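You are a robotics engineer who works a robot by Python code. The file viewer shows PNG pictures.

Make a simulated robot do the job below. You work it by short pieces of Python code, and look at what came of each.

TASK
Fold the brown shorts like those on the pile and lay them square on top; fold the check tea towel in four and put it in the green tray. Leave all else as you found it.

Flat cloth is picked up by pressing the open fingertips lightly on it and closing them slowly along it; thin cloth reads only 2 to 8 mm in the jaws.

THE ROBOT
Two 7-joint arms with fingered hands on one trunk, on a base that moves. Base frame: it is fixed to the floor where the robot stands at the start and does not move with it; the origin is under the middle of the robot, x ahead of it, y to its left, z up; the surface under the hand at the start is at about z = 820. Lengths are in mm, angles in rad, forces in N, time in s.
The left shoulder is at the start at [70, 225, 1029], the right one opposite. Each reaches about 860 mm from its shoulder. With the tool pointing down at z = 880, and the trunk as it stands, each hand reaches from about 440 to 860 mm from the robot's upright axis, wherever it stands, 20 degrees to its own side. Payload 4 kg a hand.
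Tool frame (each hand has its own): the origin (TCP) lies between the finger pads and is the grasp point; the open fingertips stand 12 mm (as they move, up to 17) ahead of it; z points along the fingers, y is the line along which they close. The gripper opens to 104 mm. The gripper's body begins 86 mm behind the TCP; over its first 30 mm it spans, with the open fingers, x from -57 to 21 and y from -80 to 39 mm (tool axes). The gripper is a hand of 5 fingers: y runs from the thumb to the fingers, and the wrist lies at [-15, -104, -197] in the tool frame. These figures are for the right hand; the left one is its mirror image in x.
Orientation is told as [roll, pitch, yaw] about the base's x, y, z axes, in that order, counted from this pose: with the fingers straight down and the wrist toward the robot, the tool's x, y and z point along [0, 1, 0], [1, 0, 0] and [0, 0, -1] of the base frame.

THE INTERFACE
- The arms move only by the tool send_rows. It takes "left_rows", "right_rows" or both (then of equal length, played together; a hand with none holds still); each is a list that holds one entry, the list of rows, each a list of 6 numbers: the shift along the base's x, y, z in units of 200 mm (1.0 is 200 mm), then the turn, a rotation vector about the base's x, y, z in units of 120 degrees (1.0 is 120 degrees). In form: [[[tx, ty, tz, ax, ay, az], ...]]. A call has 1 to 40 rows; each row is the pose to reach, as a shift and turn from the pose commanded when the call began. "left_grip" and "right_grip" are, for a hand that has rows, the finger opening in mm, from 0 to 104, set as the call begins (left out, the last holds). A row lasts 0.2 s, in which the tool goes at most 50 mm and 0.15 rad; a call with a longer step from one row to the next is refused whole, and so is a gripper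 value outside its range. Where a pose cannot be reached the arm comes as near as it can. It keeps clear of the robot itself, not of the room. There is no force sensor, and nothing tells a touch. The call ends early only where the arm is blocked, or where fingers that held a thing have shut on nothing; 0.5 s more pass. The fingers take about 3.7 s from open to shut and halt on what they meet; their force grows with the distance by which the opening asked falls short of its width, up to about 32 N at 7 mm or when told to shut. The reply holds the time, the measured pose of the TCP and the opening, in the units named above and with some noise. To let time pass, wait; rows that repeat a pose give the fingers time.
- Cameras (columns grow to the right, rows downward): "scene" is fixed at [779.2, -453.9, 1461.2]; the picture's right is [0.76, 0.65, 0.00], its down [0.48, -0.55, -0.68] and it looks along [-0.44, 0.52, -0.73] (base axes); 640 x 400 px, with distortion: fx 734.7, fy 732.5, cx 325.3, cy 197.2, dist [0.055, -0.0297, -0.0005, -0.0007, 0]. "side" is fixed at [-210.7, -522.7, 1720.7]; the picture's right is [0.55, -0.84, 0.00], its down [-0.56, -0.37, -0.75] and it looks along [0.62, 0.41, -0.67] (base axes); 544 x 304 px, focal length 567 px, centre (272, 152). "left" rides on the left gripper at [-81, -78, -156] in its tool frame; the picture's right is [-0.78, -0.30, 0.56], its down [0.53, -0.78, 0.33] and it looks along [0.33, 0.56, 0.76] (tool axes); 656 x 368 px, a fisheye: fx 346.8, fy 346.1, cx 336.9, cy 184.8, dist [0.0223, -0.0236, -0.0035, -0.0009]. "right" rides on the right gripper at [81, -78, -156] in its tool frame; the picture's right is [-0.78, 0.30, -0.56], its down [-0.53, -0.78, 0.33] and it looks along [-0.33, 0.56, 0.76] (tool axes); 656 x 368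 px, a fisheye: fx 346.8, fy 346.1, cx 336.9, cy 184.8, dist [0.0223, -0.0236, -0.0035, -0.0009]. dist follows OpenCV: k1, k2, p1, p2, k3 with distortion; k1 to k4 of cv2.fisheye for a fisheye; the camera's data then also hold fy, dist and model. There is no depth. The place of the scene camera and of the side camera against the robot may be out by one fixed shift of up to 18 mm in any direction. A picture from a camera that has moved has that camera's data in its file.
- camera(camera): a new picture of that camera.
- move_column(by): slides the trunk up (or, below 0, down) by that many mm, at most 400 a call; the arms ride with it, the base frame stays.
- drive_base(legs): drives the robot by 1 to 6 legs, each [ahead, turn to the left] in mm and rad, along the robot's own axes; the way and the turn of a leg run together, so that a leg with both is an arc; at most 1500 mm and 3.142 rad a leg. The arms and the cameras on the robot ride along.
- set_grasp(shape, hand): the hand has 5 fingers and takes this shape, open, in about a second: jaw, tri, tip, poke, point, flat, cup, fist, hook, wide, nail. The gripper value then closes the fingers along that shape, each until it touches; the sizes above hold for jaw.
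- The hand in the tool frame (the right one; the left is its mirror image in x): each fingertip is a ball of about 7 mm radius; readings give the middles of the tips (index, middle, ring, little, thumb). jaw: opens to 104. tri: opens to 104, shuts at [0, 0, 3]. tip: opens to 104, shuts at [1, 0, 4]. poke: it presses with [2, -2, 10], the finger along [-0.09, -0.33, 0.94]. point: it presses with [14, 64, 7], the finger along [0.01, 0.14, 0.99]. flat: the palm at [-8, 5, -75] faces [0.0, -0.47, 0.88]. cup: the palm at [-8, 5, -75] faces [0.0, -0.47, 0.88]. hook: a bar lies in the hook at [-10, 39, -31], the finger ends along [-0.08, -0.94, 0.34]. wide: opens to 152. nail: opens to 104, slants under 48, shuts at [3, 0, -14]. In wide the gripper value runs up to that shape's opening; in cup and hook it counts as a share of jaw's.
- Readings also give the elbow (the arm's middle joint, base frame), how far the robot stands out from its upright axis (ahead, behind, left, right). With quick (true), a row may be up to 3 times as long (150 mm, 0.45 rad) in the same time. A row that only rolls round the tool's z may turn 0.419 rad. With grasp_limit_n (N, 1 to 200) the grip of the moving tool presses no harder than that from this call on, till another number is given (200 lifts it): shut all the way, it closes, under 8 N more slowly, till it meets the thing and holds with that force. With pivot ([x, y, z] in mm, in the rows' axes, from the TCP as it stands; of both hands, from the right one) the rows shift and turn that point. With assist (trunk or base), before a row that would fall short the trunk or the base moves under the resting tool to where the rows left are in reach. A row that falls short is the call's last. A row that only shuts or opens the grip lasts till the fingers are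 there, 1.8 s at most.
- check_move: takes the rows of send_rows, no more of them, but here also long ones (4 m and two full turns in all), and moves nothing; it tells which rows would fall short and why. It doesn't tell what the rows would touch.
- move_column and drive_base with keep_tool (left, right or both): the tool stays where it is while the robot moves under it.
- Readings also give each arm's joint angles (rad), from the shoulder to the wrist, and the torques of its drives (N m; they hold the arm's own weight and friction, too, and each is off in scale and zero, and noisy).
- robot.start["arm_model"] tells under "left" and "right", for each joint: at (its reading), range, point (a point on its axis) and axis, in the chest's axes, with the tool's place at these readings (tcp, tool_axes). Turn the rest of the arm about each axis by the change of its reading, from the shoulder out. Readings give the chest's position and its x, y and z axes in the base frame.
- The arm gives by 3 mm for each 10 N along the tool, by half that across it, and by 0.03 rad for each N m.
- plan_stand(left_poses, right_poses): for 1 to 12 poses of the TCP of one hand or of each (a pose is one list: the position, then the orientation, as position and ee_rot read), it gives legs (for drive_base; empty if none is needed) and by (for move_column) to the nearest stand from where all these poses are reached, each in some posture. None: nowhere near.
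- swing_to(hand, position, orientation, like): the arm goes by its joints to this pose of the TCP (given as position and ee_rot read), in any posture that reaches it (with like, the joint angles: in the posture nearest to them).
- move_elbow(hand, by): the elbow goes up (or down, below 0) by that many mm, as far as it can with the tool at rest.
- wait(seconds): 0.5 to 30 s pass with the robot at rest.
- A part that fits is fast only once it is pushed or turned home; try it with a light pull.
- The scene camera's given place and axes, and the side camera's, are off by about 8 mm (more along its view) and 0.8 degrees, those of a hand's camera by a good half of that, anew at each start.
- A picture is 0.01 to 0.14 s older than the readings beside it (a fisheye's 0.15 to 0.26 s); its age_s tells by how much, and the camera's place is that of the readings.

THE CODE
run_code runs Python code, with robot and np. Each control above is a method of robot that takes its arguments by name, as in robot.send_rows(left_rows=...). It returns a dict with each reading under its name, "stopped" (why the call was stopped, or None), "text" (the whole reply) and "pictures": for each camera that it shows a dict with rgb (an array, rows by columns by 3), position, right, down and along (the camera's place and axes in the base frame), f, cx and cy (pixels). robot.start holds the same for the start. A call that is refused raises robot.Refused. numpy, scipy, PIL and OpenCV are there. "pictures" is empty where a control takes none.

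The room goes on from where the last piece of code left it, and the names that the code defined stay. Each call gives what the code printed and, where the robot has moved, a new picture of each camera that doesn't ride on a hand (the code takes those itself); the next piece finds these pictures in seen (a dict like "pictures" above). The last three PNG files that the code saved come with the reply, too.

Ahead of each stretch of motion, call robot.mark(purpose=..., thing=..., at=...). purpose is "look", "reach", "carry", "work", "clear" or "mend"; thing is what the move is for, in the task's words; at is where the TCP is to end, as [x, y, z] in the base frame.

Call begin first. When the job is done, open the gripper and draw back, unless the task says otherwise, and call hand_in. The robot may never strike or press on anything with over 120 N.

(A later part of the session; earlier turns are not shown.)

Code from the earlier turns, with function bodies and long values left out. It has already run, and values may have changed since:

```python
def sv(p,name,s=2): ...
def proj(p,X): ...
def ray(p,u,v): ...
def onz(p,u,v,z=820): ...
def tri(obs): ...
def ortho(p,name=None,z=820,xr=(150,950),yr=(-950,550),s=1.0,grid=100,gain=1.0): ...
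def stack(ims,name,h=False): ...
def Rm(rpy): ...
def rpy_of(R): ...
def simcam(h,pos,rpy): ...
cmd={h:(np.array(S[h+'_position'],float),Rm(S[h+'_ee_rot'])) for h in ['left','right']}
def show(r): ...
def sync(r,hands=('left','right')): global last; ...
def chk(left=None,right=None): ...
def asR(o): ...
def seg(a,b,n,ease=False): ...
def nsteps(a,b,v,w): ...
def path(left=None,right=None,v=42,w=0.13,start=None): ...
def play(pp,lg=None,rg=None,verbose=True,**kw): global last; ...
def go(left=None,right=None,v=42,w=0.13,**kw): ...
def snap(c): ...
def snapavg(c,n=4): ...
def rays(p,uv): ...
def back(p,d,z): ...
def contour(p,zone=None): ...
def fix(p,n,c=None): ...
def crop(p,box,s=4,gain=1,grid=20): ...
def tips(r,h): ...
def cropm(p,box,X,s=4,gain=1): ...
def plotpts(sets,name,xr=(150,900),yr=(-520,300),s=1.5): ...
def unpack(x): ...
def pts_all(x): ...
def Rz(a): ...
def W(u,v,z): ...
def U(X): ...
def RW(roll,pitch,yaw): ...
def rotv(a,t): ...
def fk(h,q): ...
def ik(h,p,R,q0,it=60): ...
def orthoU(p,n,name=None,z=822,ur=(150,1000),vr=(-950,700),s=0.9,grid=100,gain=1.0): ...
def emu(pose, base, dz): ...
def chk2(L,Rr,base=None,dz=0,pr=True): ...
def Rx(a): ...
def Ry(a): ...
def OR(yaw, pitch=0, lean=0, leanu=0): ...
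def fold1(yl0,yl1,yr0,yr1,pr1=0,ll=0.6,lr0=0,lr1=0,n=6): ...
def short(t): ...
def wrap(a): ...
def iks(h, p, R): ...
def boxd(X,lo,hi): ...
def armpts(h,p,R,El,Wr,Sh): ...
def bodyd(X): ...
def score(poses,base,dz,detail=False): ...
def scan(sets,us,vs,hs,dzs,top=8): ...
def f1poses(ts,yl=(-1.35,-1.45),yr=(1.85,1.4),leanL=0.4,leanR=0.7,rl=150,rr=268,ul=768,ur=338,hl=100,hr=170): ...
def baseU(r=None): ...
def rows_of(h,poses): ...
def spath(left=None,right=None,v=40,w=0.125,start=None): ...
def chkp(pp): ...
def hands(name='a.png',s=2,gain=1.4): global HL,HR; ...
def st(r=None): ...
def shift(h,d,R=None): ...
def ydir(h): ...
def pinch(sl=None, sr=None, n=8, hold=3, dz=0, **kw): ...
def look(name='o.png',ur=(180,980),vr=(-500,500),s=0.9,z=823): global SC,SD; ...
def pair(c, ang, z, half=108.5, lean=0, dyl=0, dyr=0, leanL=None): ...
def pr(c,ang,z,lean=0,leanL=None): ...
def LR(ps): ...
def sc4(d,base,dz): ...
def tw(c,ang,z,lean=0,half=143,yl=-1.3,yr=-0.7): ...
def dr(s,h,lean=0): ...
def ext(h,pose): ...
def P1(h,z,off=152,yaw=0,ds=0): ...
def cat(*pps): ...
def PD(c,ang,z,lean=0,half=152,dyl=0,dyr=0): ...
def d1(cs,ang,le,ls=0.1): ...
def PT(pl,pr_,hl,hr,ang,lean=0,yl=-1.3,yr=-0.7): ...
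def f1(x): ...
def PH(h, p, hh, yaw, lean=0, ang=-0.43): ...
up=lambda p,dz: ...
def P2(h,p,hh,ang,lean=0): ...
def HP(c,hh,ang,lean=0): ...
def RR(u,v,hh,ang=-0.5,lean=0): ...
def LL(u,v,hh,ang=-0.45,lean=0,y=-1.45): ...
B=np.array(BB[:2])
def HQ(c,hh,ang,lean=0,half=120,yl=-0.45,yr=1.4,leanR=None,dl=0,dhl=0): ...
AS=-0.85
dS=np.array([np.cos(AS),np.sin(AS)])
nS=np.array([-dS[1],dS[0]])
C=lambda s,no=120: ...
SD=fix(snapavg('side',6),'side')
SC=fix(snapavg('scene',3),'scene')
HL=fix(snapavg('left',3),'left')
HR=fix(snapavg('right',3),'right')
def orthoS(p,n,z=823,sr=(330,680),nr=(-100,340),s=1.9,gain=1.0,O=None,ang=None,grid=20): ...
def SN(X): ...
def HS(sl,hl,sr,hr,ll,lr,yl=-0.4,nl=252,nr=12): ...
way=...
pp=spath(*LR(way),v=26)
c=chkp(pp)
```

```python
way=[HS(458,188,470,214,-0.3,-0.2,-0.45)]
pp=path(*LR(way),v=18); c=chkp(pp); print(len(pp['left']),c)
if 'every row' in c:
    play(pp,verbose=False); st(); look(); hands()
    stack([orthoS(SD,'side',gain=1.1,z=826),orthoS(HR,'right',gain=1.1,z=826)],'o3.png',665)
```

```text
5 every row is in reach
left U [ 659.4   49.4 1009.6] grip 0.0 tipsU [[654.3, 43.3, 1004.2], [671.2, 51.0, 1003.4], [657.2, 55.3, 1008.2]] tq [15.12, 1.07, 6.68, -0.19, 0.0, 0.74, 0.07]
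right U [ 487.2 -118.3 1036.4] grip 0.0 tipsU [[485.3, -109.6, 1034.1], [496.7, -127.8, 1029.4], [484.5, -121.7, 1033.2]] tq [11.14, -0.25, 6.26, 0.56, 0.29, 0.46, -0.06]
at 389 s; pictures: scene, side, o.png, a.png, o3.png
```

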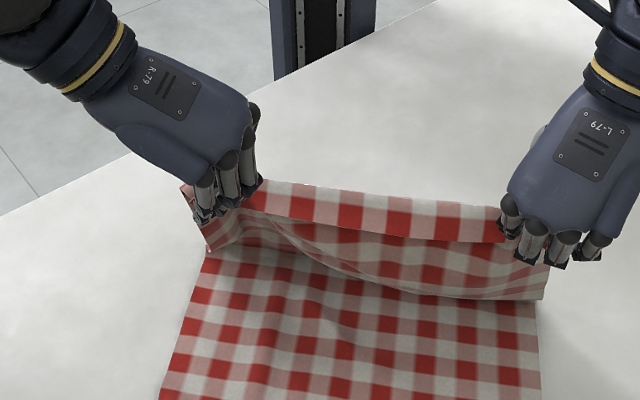

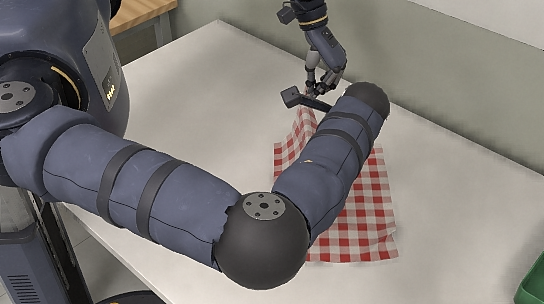

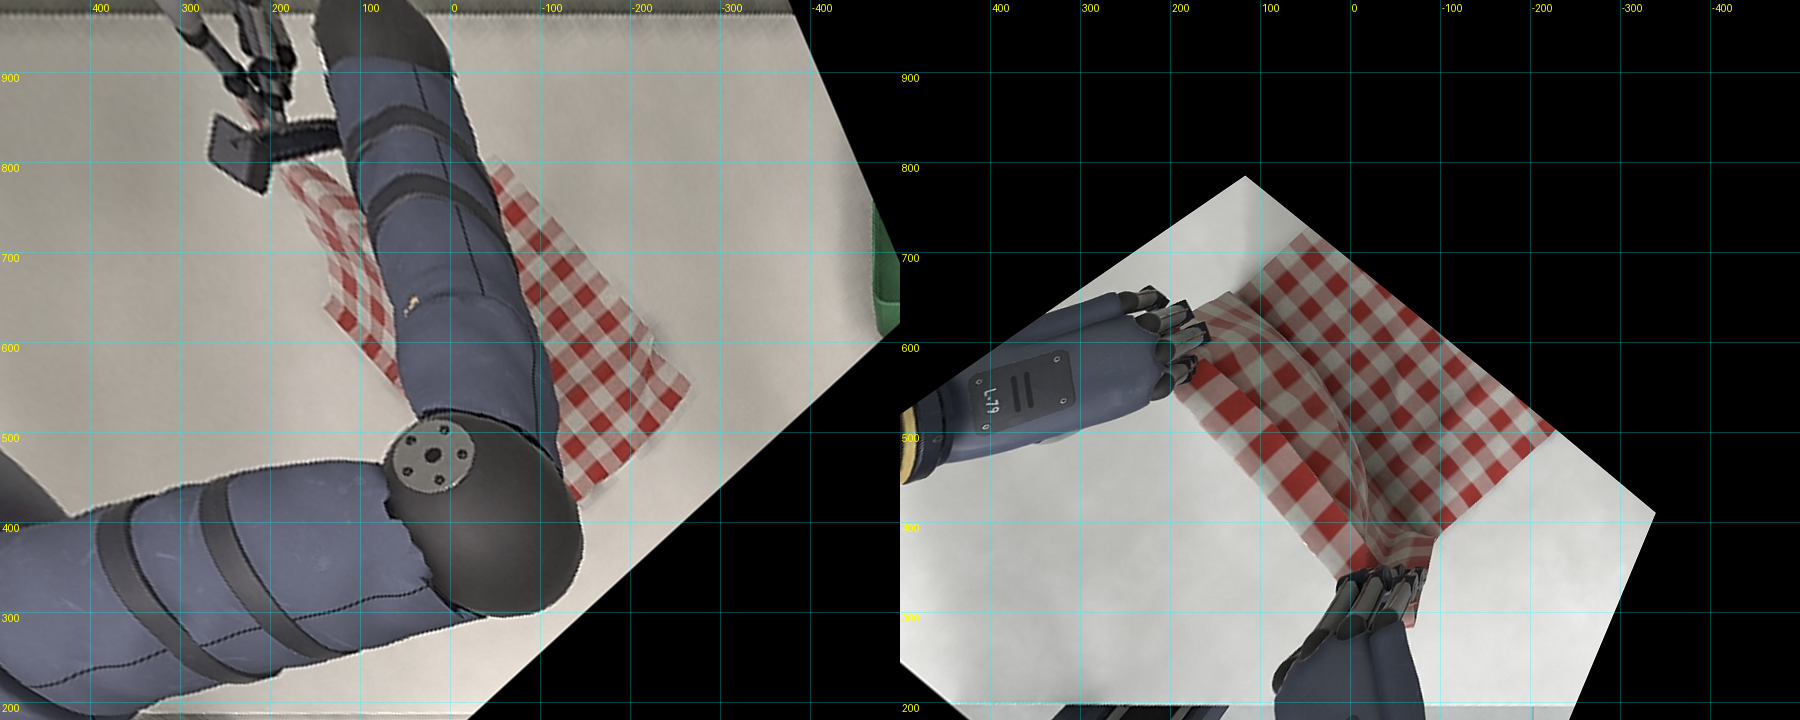

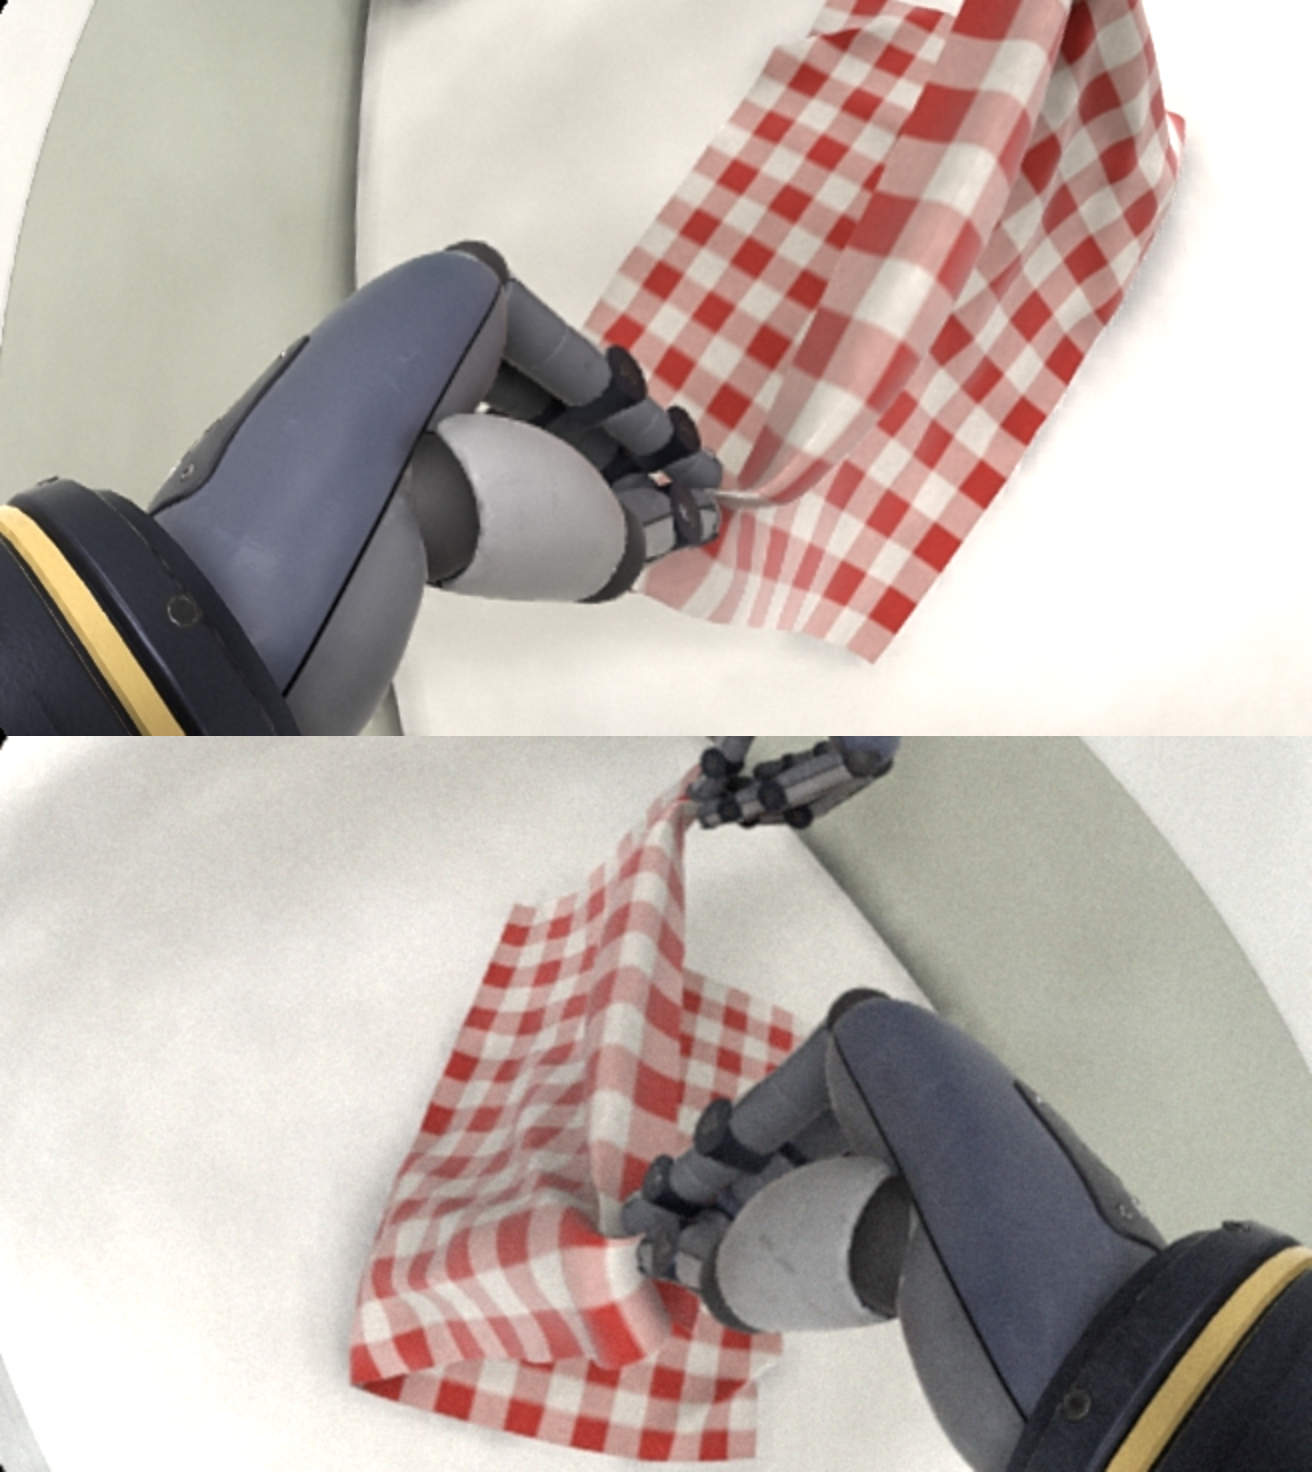

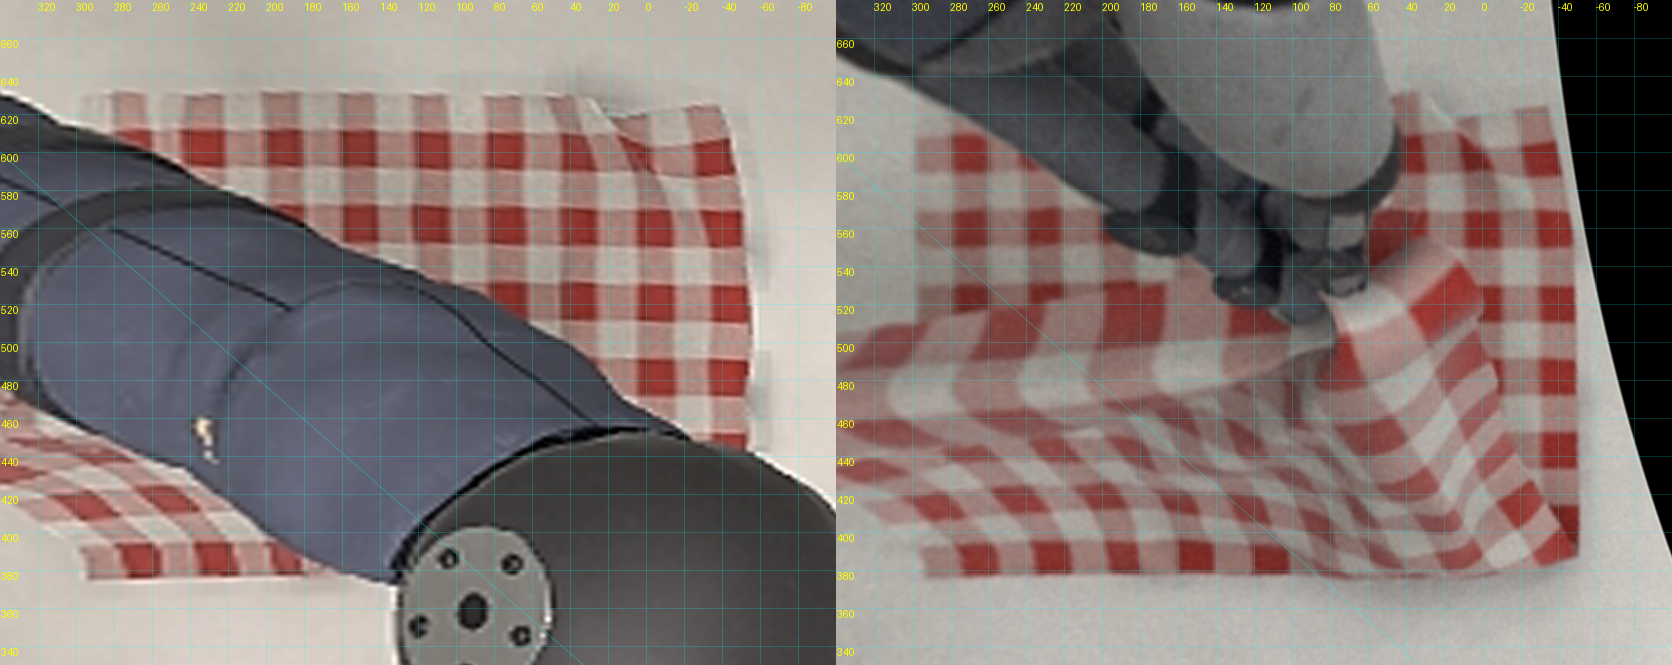

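```python
way=[HS(501,133,517,150,-0.3,-0.12,-0.42),HS(541,80,561,92,-0.27,-0.06,-0.4),HS(568,42,596,45,-0.25,0,-0.38),HS(580,21,614,21,-0.22,0,-0.36)]
pp=spath(*LR(way),v=26); c=chkp(pp); print(len(pp['left']),c)
if 'every row' in c:
    play(pp,verbose=False); st(); look(); hands()
    stack([orthoS(SD,'side',gain=1.1,z=826),orthoS(SC,'scene',gain=1.0,z=826)],'o3.png',665)
```

```text
10 every row is in reach
left U [739.6 -42.7 843.8] grip 0.0 tipsU [[735.4, -49.4, 838.4], [751.6, -40.3, 838.3], [737.0, -37.1, 842.0]] tq [18.36, 3.51, 5.32, 1.04, -0.25, 0.9, 0.14]
right U [ 581.7 -226.1  843.7] grip 0.0 tipsU [[580.8, -217.6, 838.6], [591.8, -236.4, 839.5], [580.4, -229.2, 841.0]] tq [13.81, 0.5, 4.65, 1.52, 0.18, 0.42, 0.15]
at 392 s; pictures: scene, side, o.png, a.png, o3.png
```

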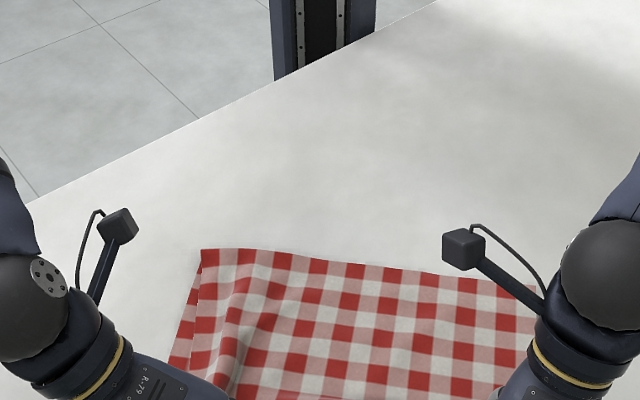

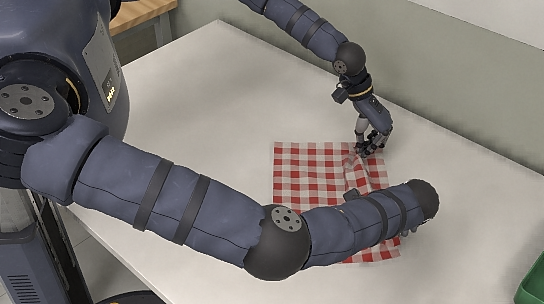

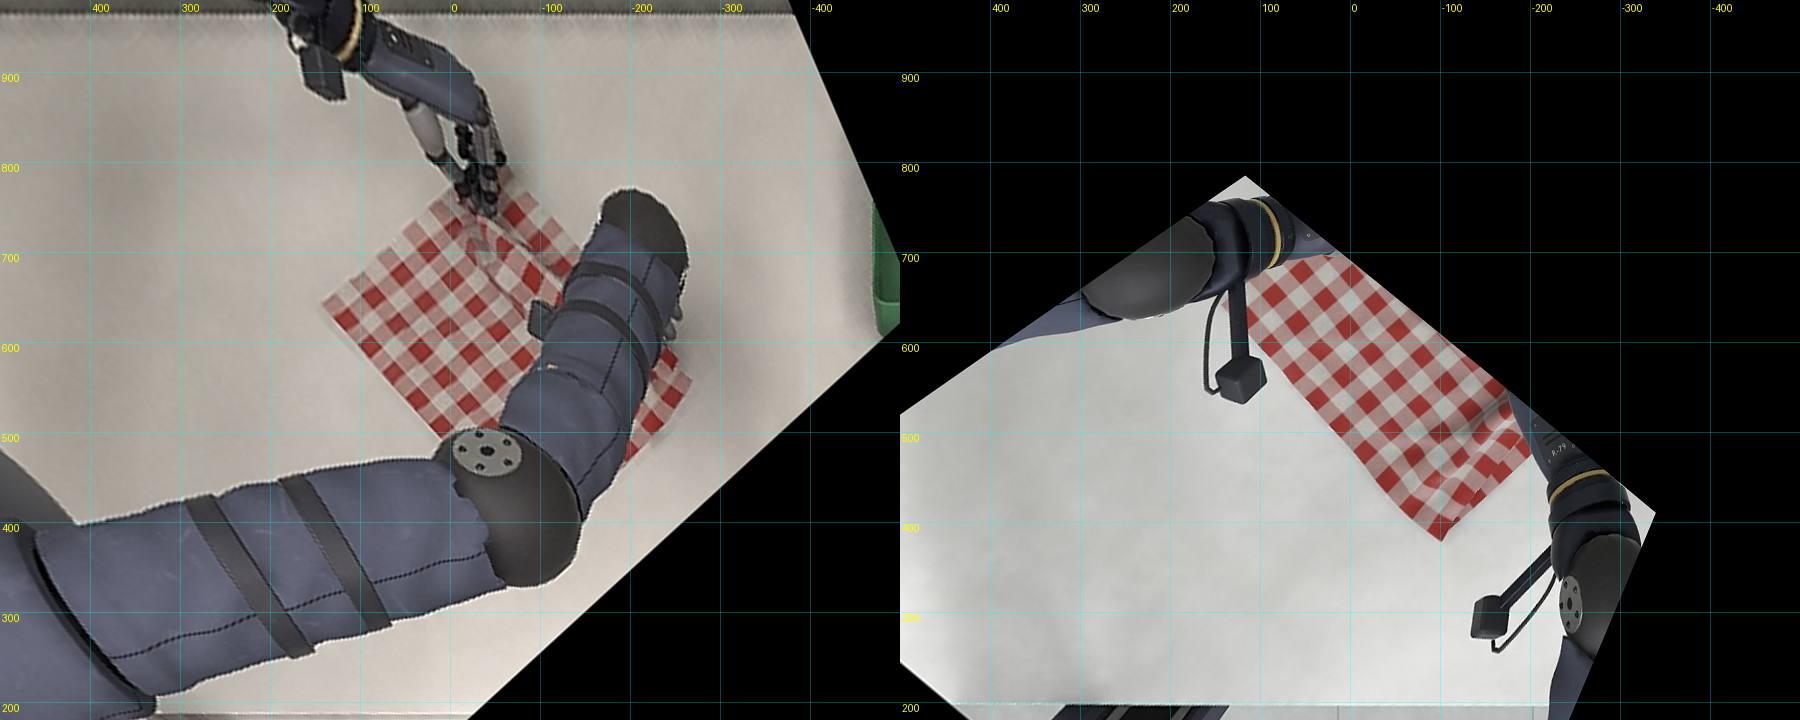

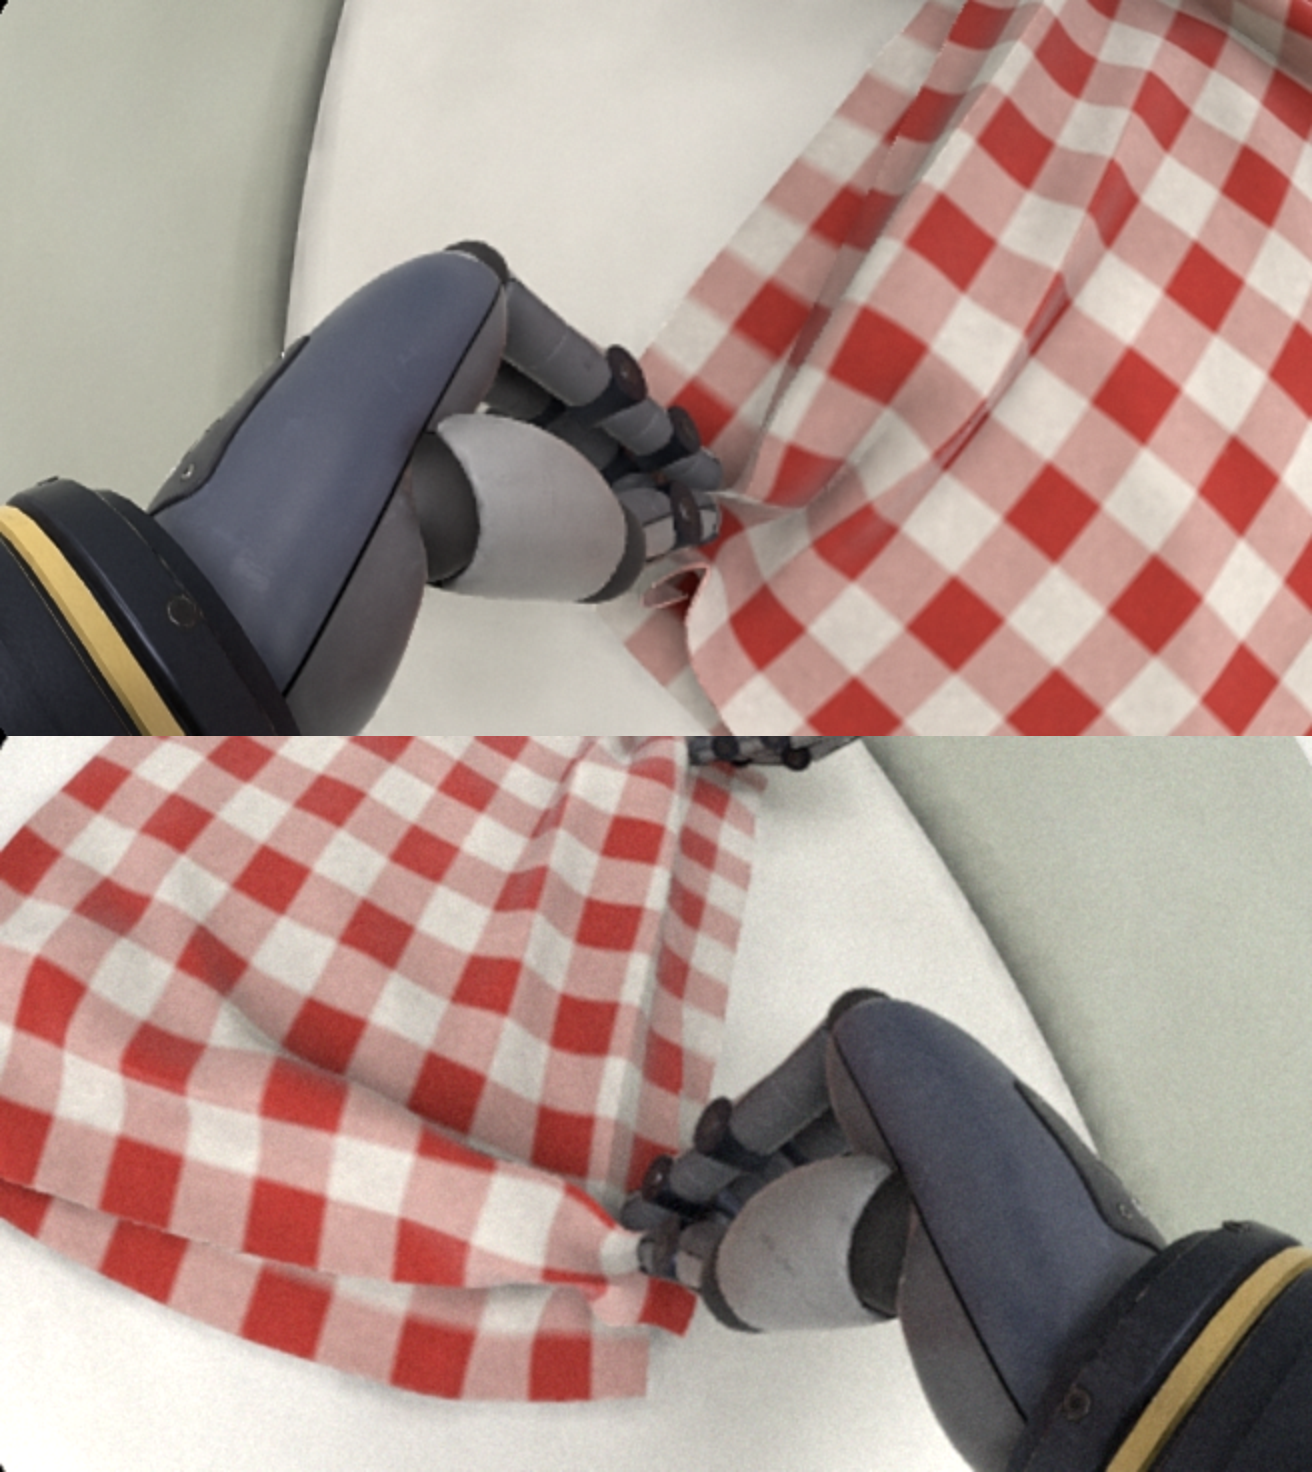

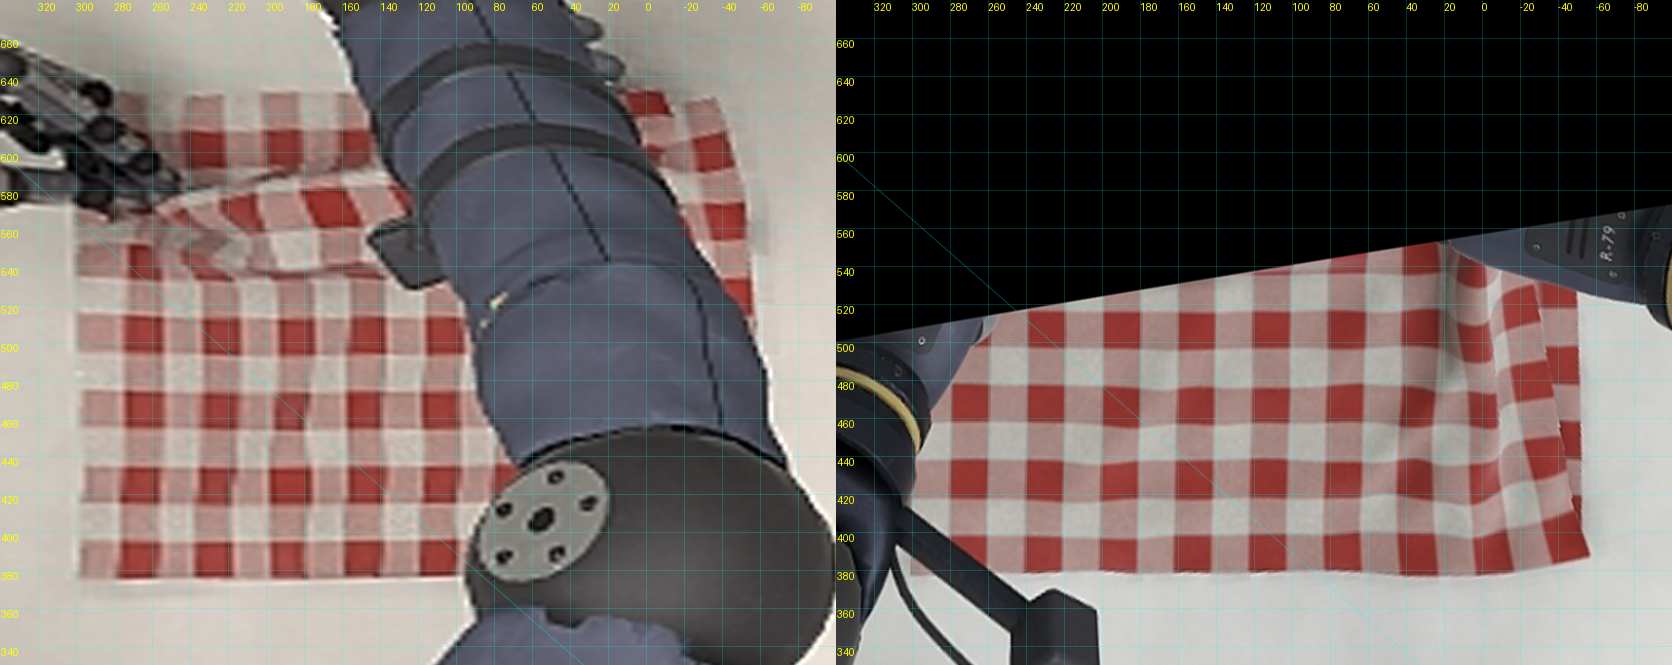

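```python
way=[HS(579,44,613,26,0.1,0,-0.36),HS(581,42,613,26,0.5,0,-0.36),HS(583,24,614,22,0.5,0,-0.36)]
p1=path(*LR(way),v=16,w=0.125); 
way2=[HS(583,17,614,17,0.3,0,-0.36),HS(583,12.5,614,13,0.05,0,-0.36)]
p2=path(*LR(way2),v=10,w=0.11,start=way[-1])
c=chkp(cat(p1,p2)); print(len(p1['left']),len(p2['left']),c)
if 'every row' in c:
    play(p1,verbose=False); st(); hands()
```

```text
9 5 every row is in reach
left U [741.3 -45.4 846.1] grip 0.0 tipsU [[739.1, -54.3, 843.5], [754.8, -44.6, 846.0], [740.5, -41.8, 840.8]] tq [13.32, 5.87, 5.48, 3.27, -0.59, 0.6, 0.09]
right U [ 582.5 -226.3  843.9] grip 0.0 tipsU [[581.7, -217.7, 838.8], [592.7, -236.6, 839.7], [581.2, -229.4, 841.2]] tq [13.15, -1.0, 5.0, 1.63, 0.3, 0.42, 0.09]
at 395 s; pictures: scene, side, a.png
```

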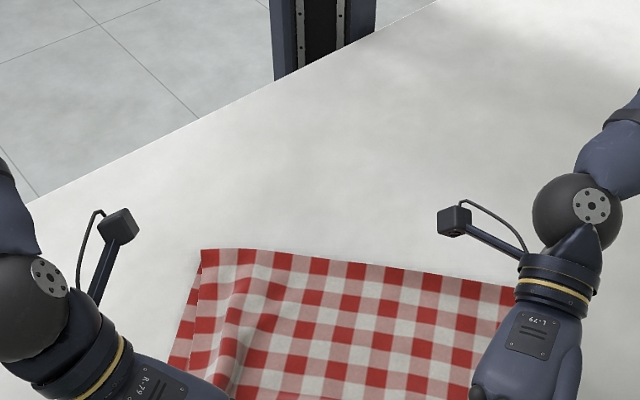

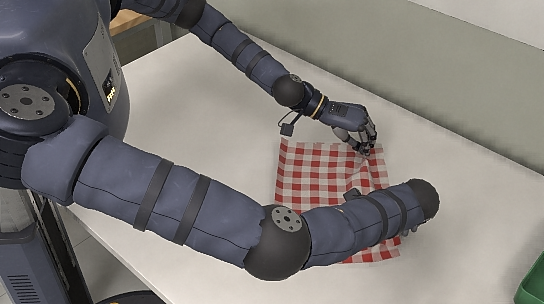

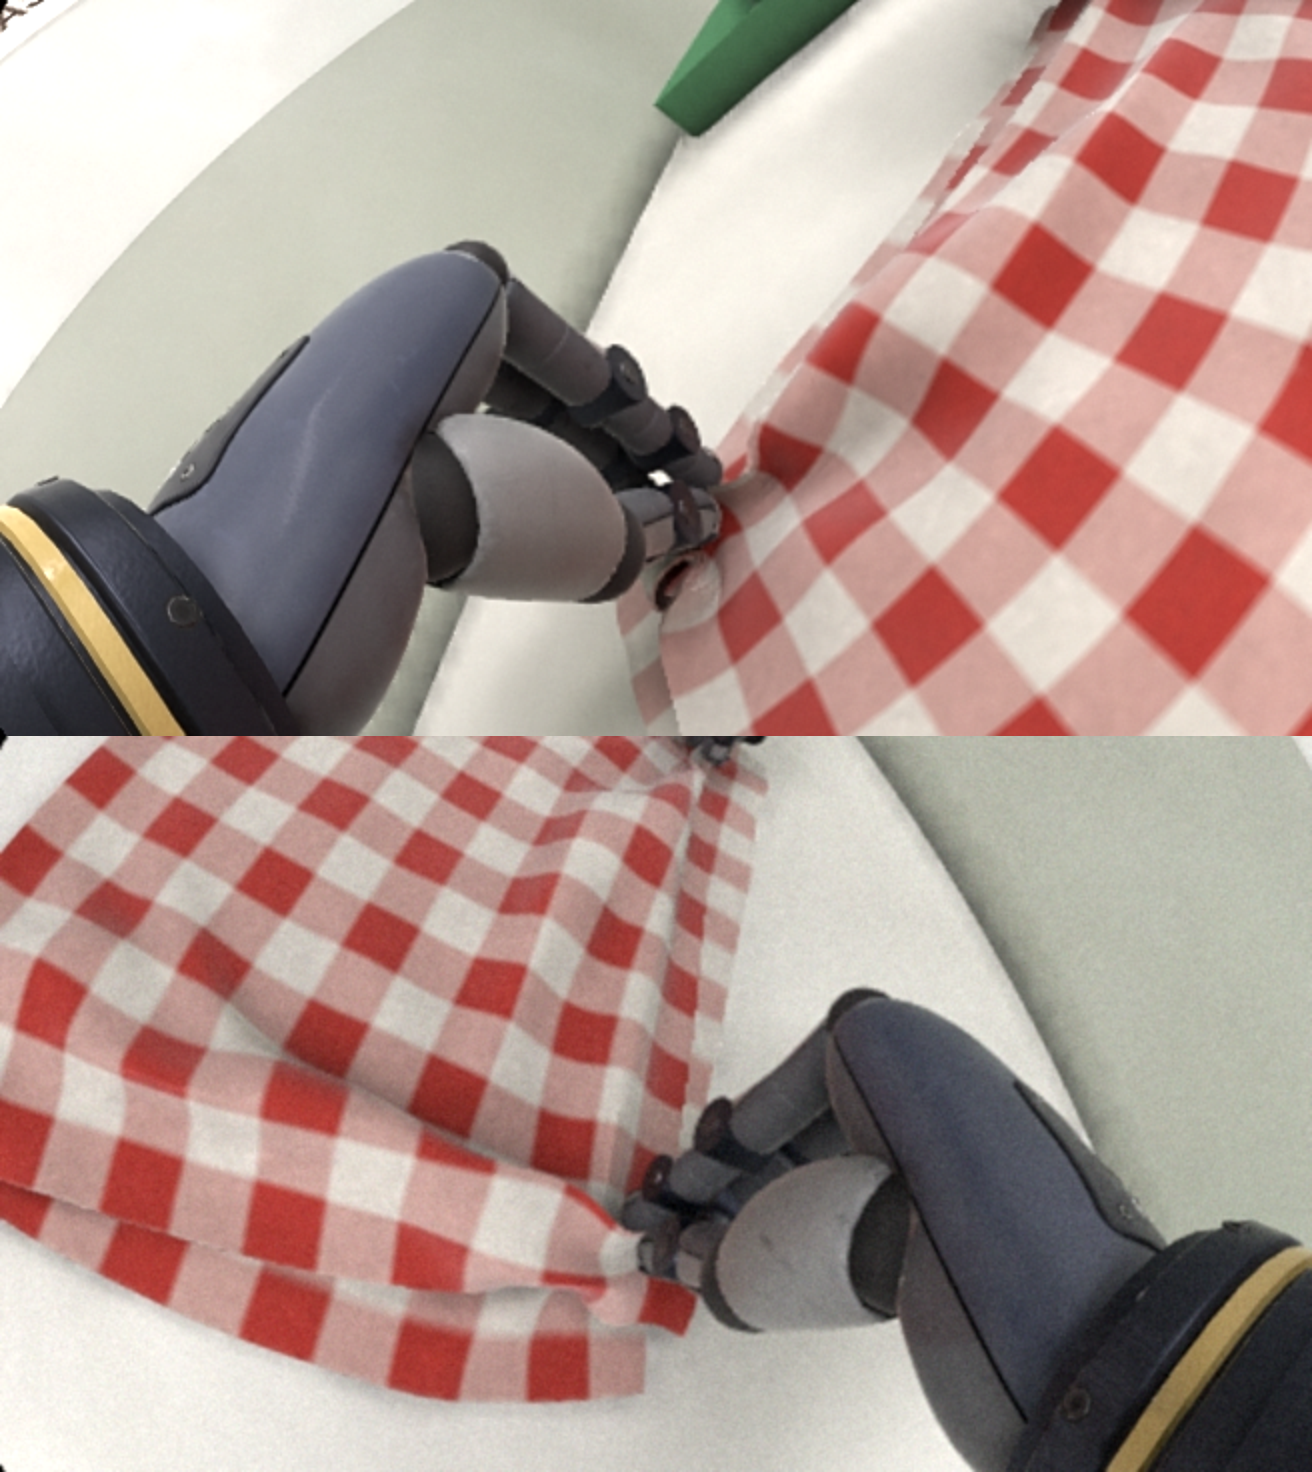

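```python
play(p2,verbose=False); st()
robot.mark(purpose="clear",thing="check tea towel",at=[float(x) for x in cmd['right'][0]+np.array([0,0,60])])
def unpinch(sl,sr,gl,gr,n=7,hold=2,dz=0):
    pp={}
    for h,s_ in(('left',sl),('right',sr)):
        p,R=cmd[h]; y=R[:,1].copy(); y[2]=0; y/=np.linalg.norm(y)
        pp[h]=[(p+y*s_*min(1,(i+1)/n)+np.array([0,0,dz*min(1,(i+1)/n)]),R) for i in range(n+hold)]
    return play(pp,lg=gl,rg=gr,verbose=False)
unpinch(20,-18,42,38); st(); hands('b.png')
l0,r0=cmd['left'],cmd['right']
go([(l0[0]+np.array([0,0,55.]),l0[1])],[(r0[0]+np.array([0,0,55.]),r0[1])],v=14,verbose=False); st(); look(); hands()
```

```text
left U [741.5 -44.9 835.7] grip 0.0 tipsU [[738.1, -52.6, 831.1], [754.3, -43.4, 832.0], [739.3, -39.7, 832.3]] tq [16.43, 2.97, 4.56, 1.01, -0.12, 0.53, 0.09]
right U [ 582.8 -226.4  837.1] grip 0.0 tipsU [[582.0, -217.9, 832.0], [593.0, -236.7, 832.9], [581.5, -229.5, 834.4]] tq [11.96, 0.04, 3.97, 1.44, 0.2, 0.18, -0.04]
left U [748.7 -64.  835.1] grip 42.0 tipsU [[753.5, -92.1, 832.0], [769.9, -86.4, 832.2], [737.8, -37.5, 830.6]] tq [17.62, 2.56, 5.6, 1.04, -0.4, 0.95, 0.18]
right U [ 567.2 -236.6  835.4] grip 37.2 tipsU [[585.3, -217.4, 831.6], [595.3, -231.3, 831.4], [544.4, -251.8, 832.9]] tq [12.66, -0.09, 4.73, 1.42, 0.33, 0.28, 0.04]
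left U [748.8 -63.8 890.1] grip 42.0 tipsU [[753.5, -91.9, 887.0], [770.0, -86.2, 887.2], [737.8, -37.3, 885.5]] tq [18.02, 2.65, 6.22, 0.7, -0.32, 0.99, 0.13]
right U [ 567.  -236.5  890.4] grip 37.4 tipsU [[585.1, -217.3, 886.6], [595.2, -231.1, 886.3], [544.3, -251.8, 887.9]] tq [12.92, -0.39, 5.86, 1.21, 0.4, 0.29, 0.02]
at 399 s; pictures: scene, side, b.png, o.png, a.png
```

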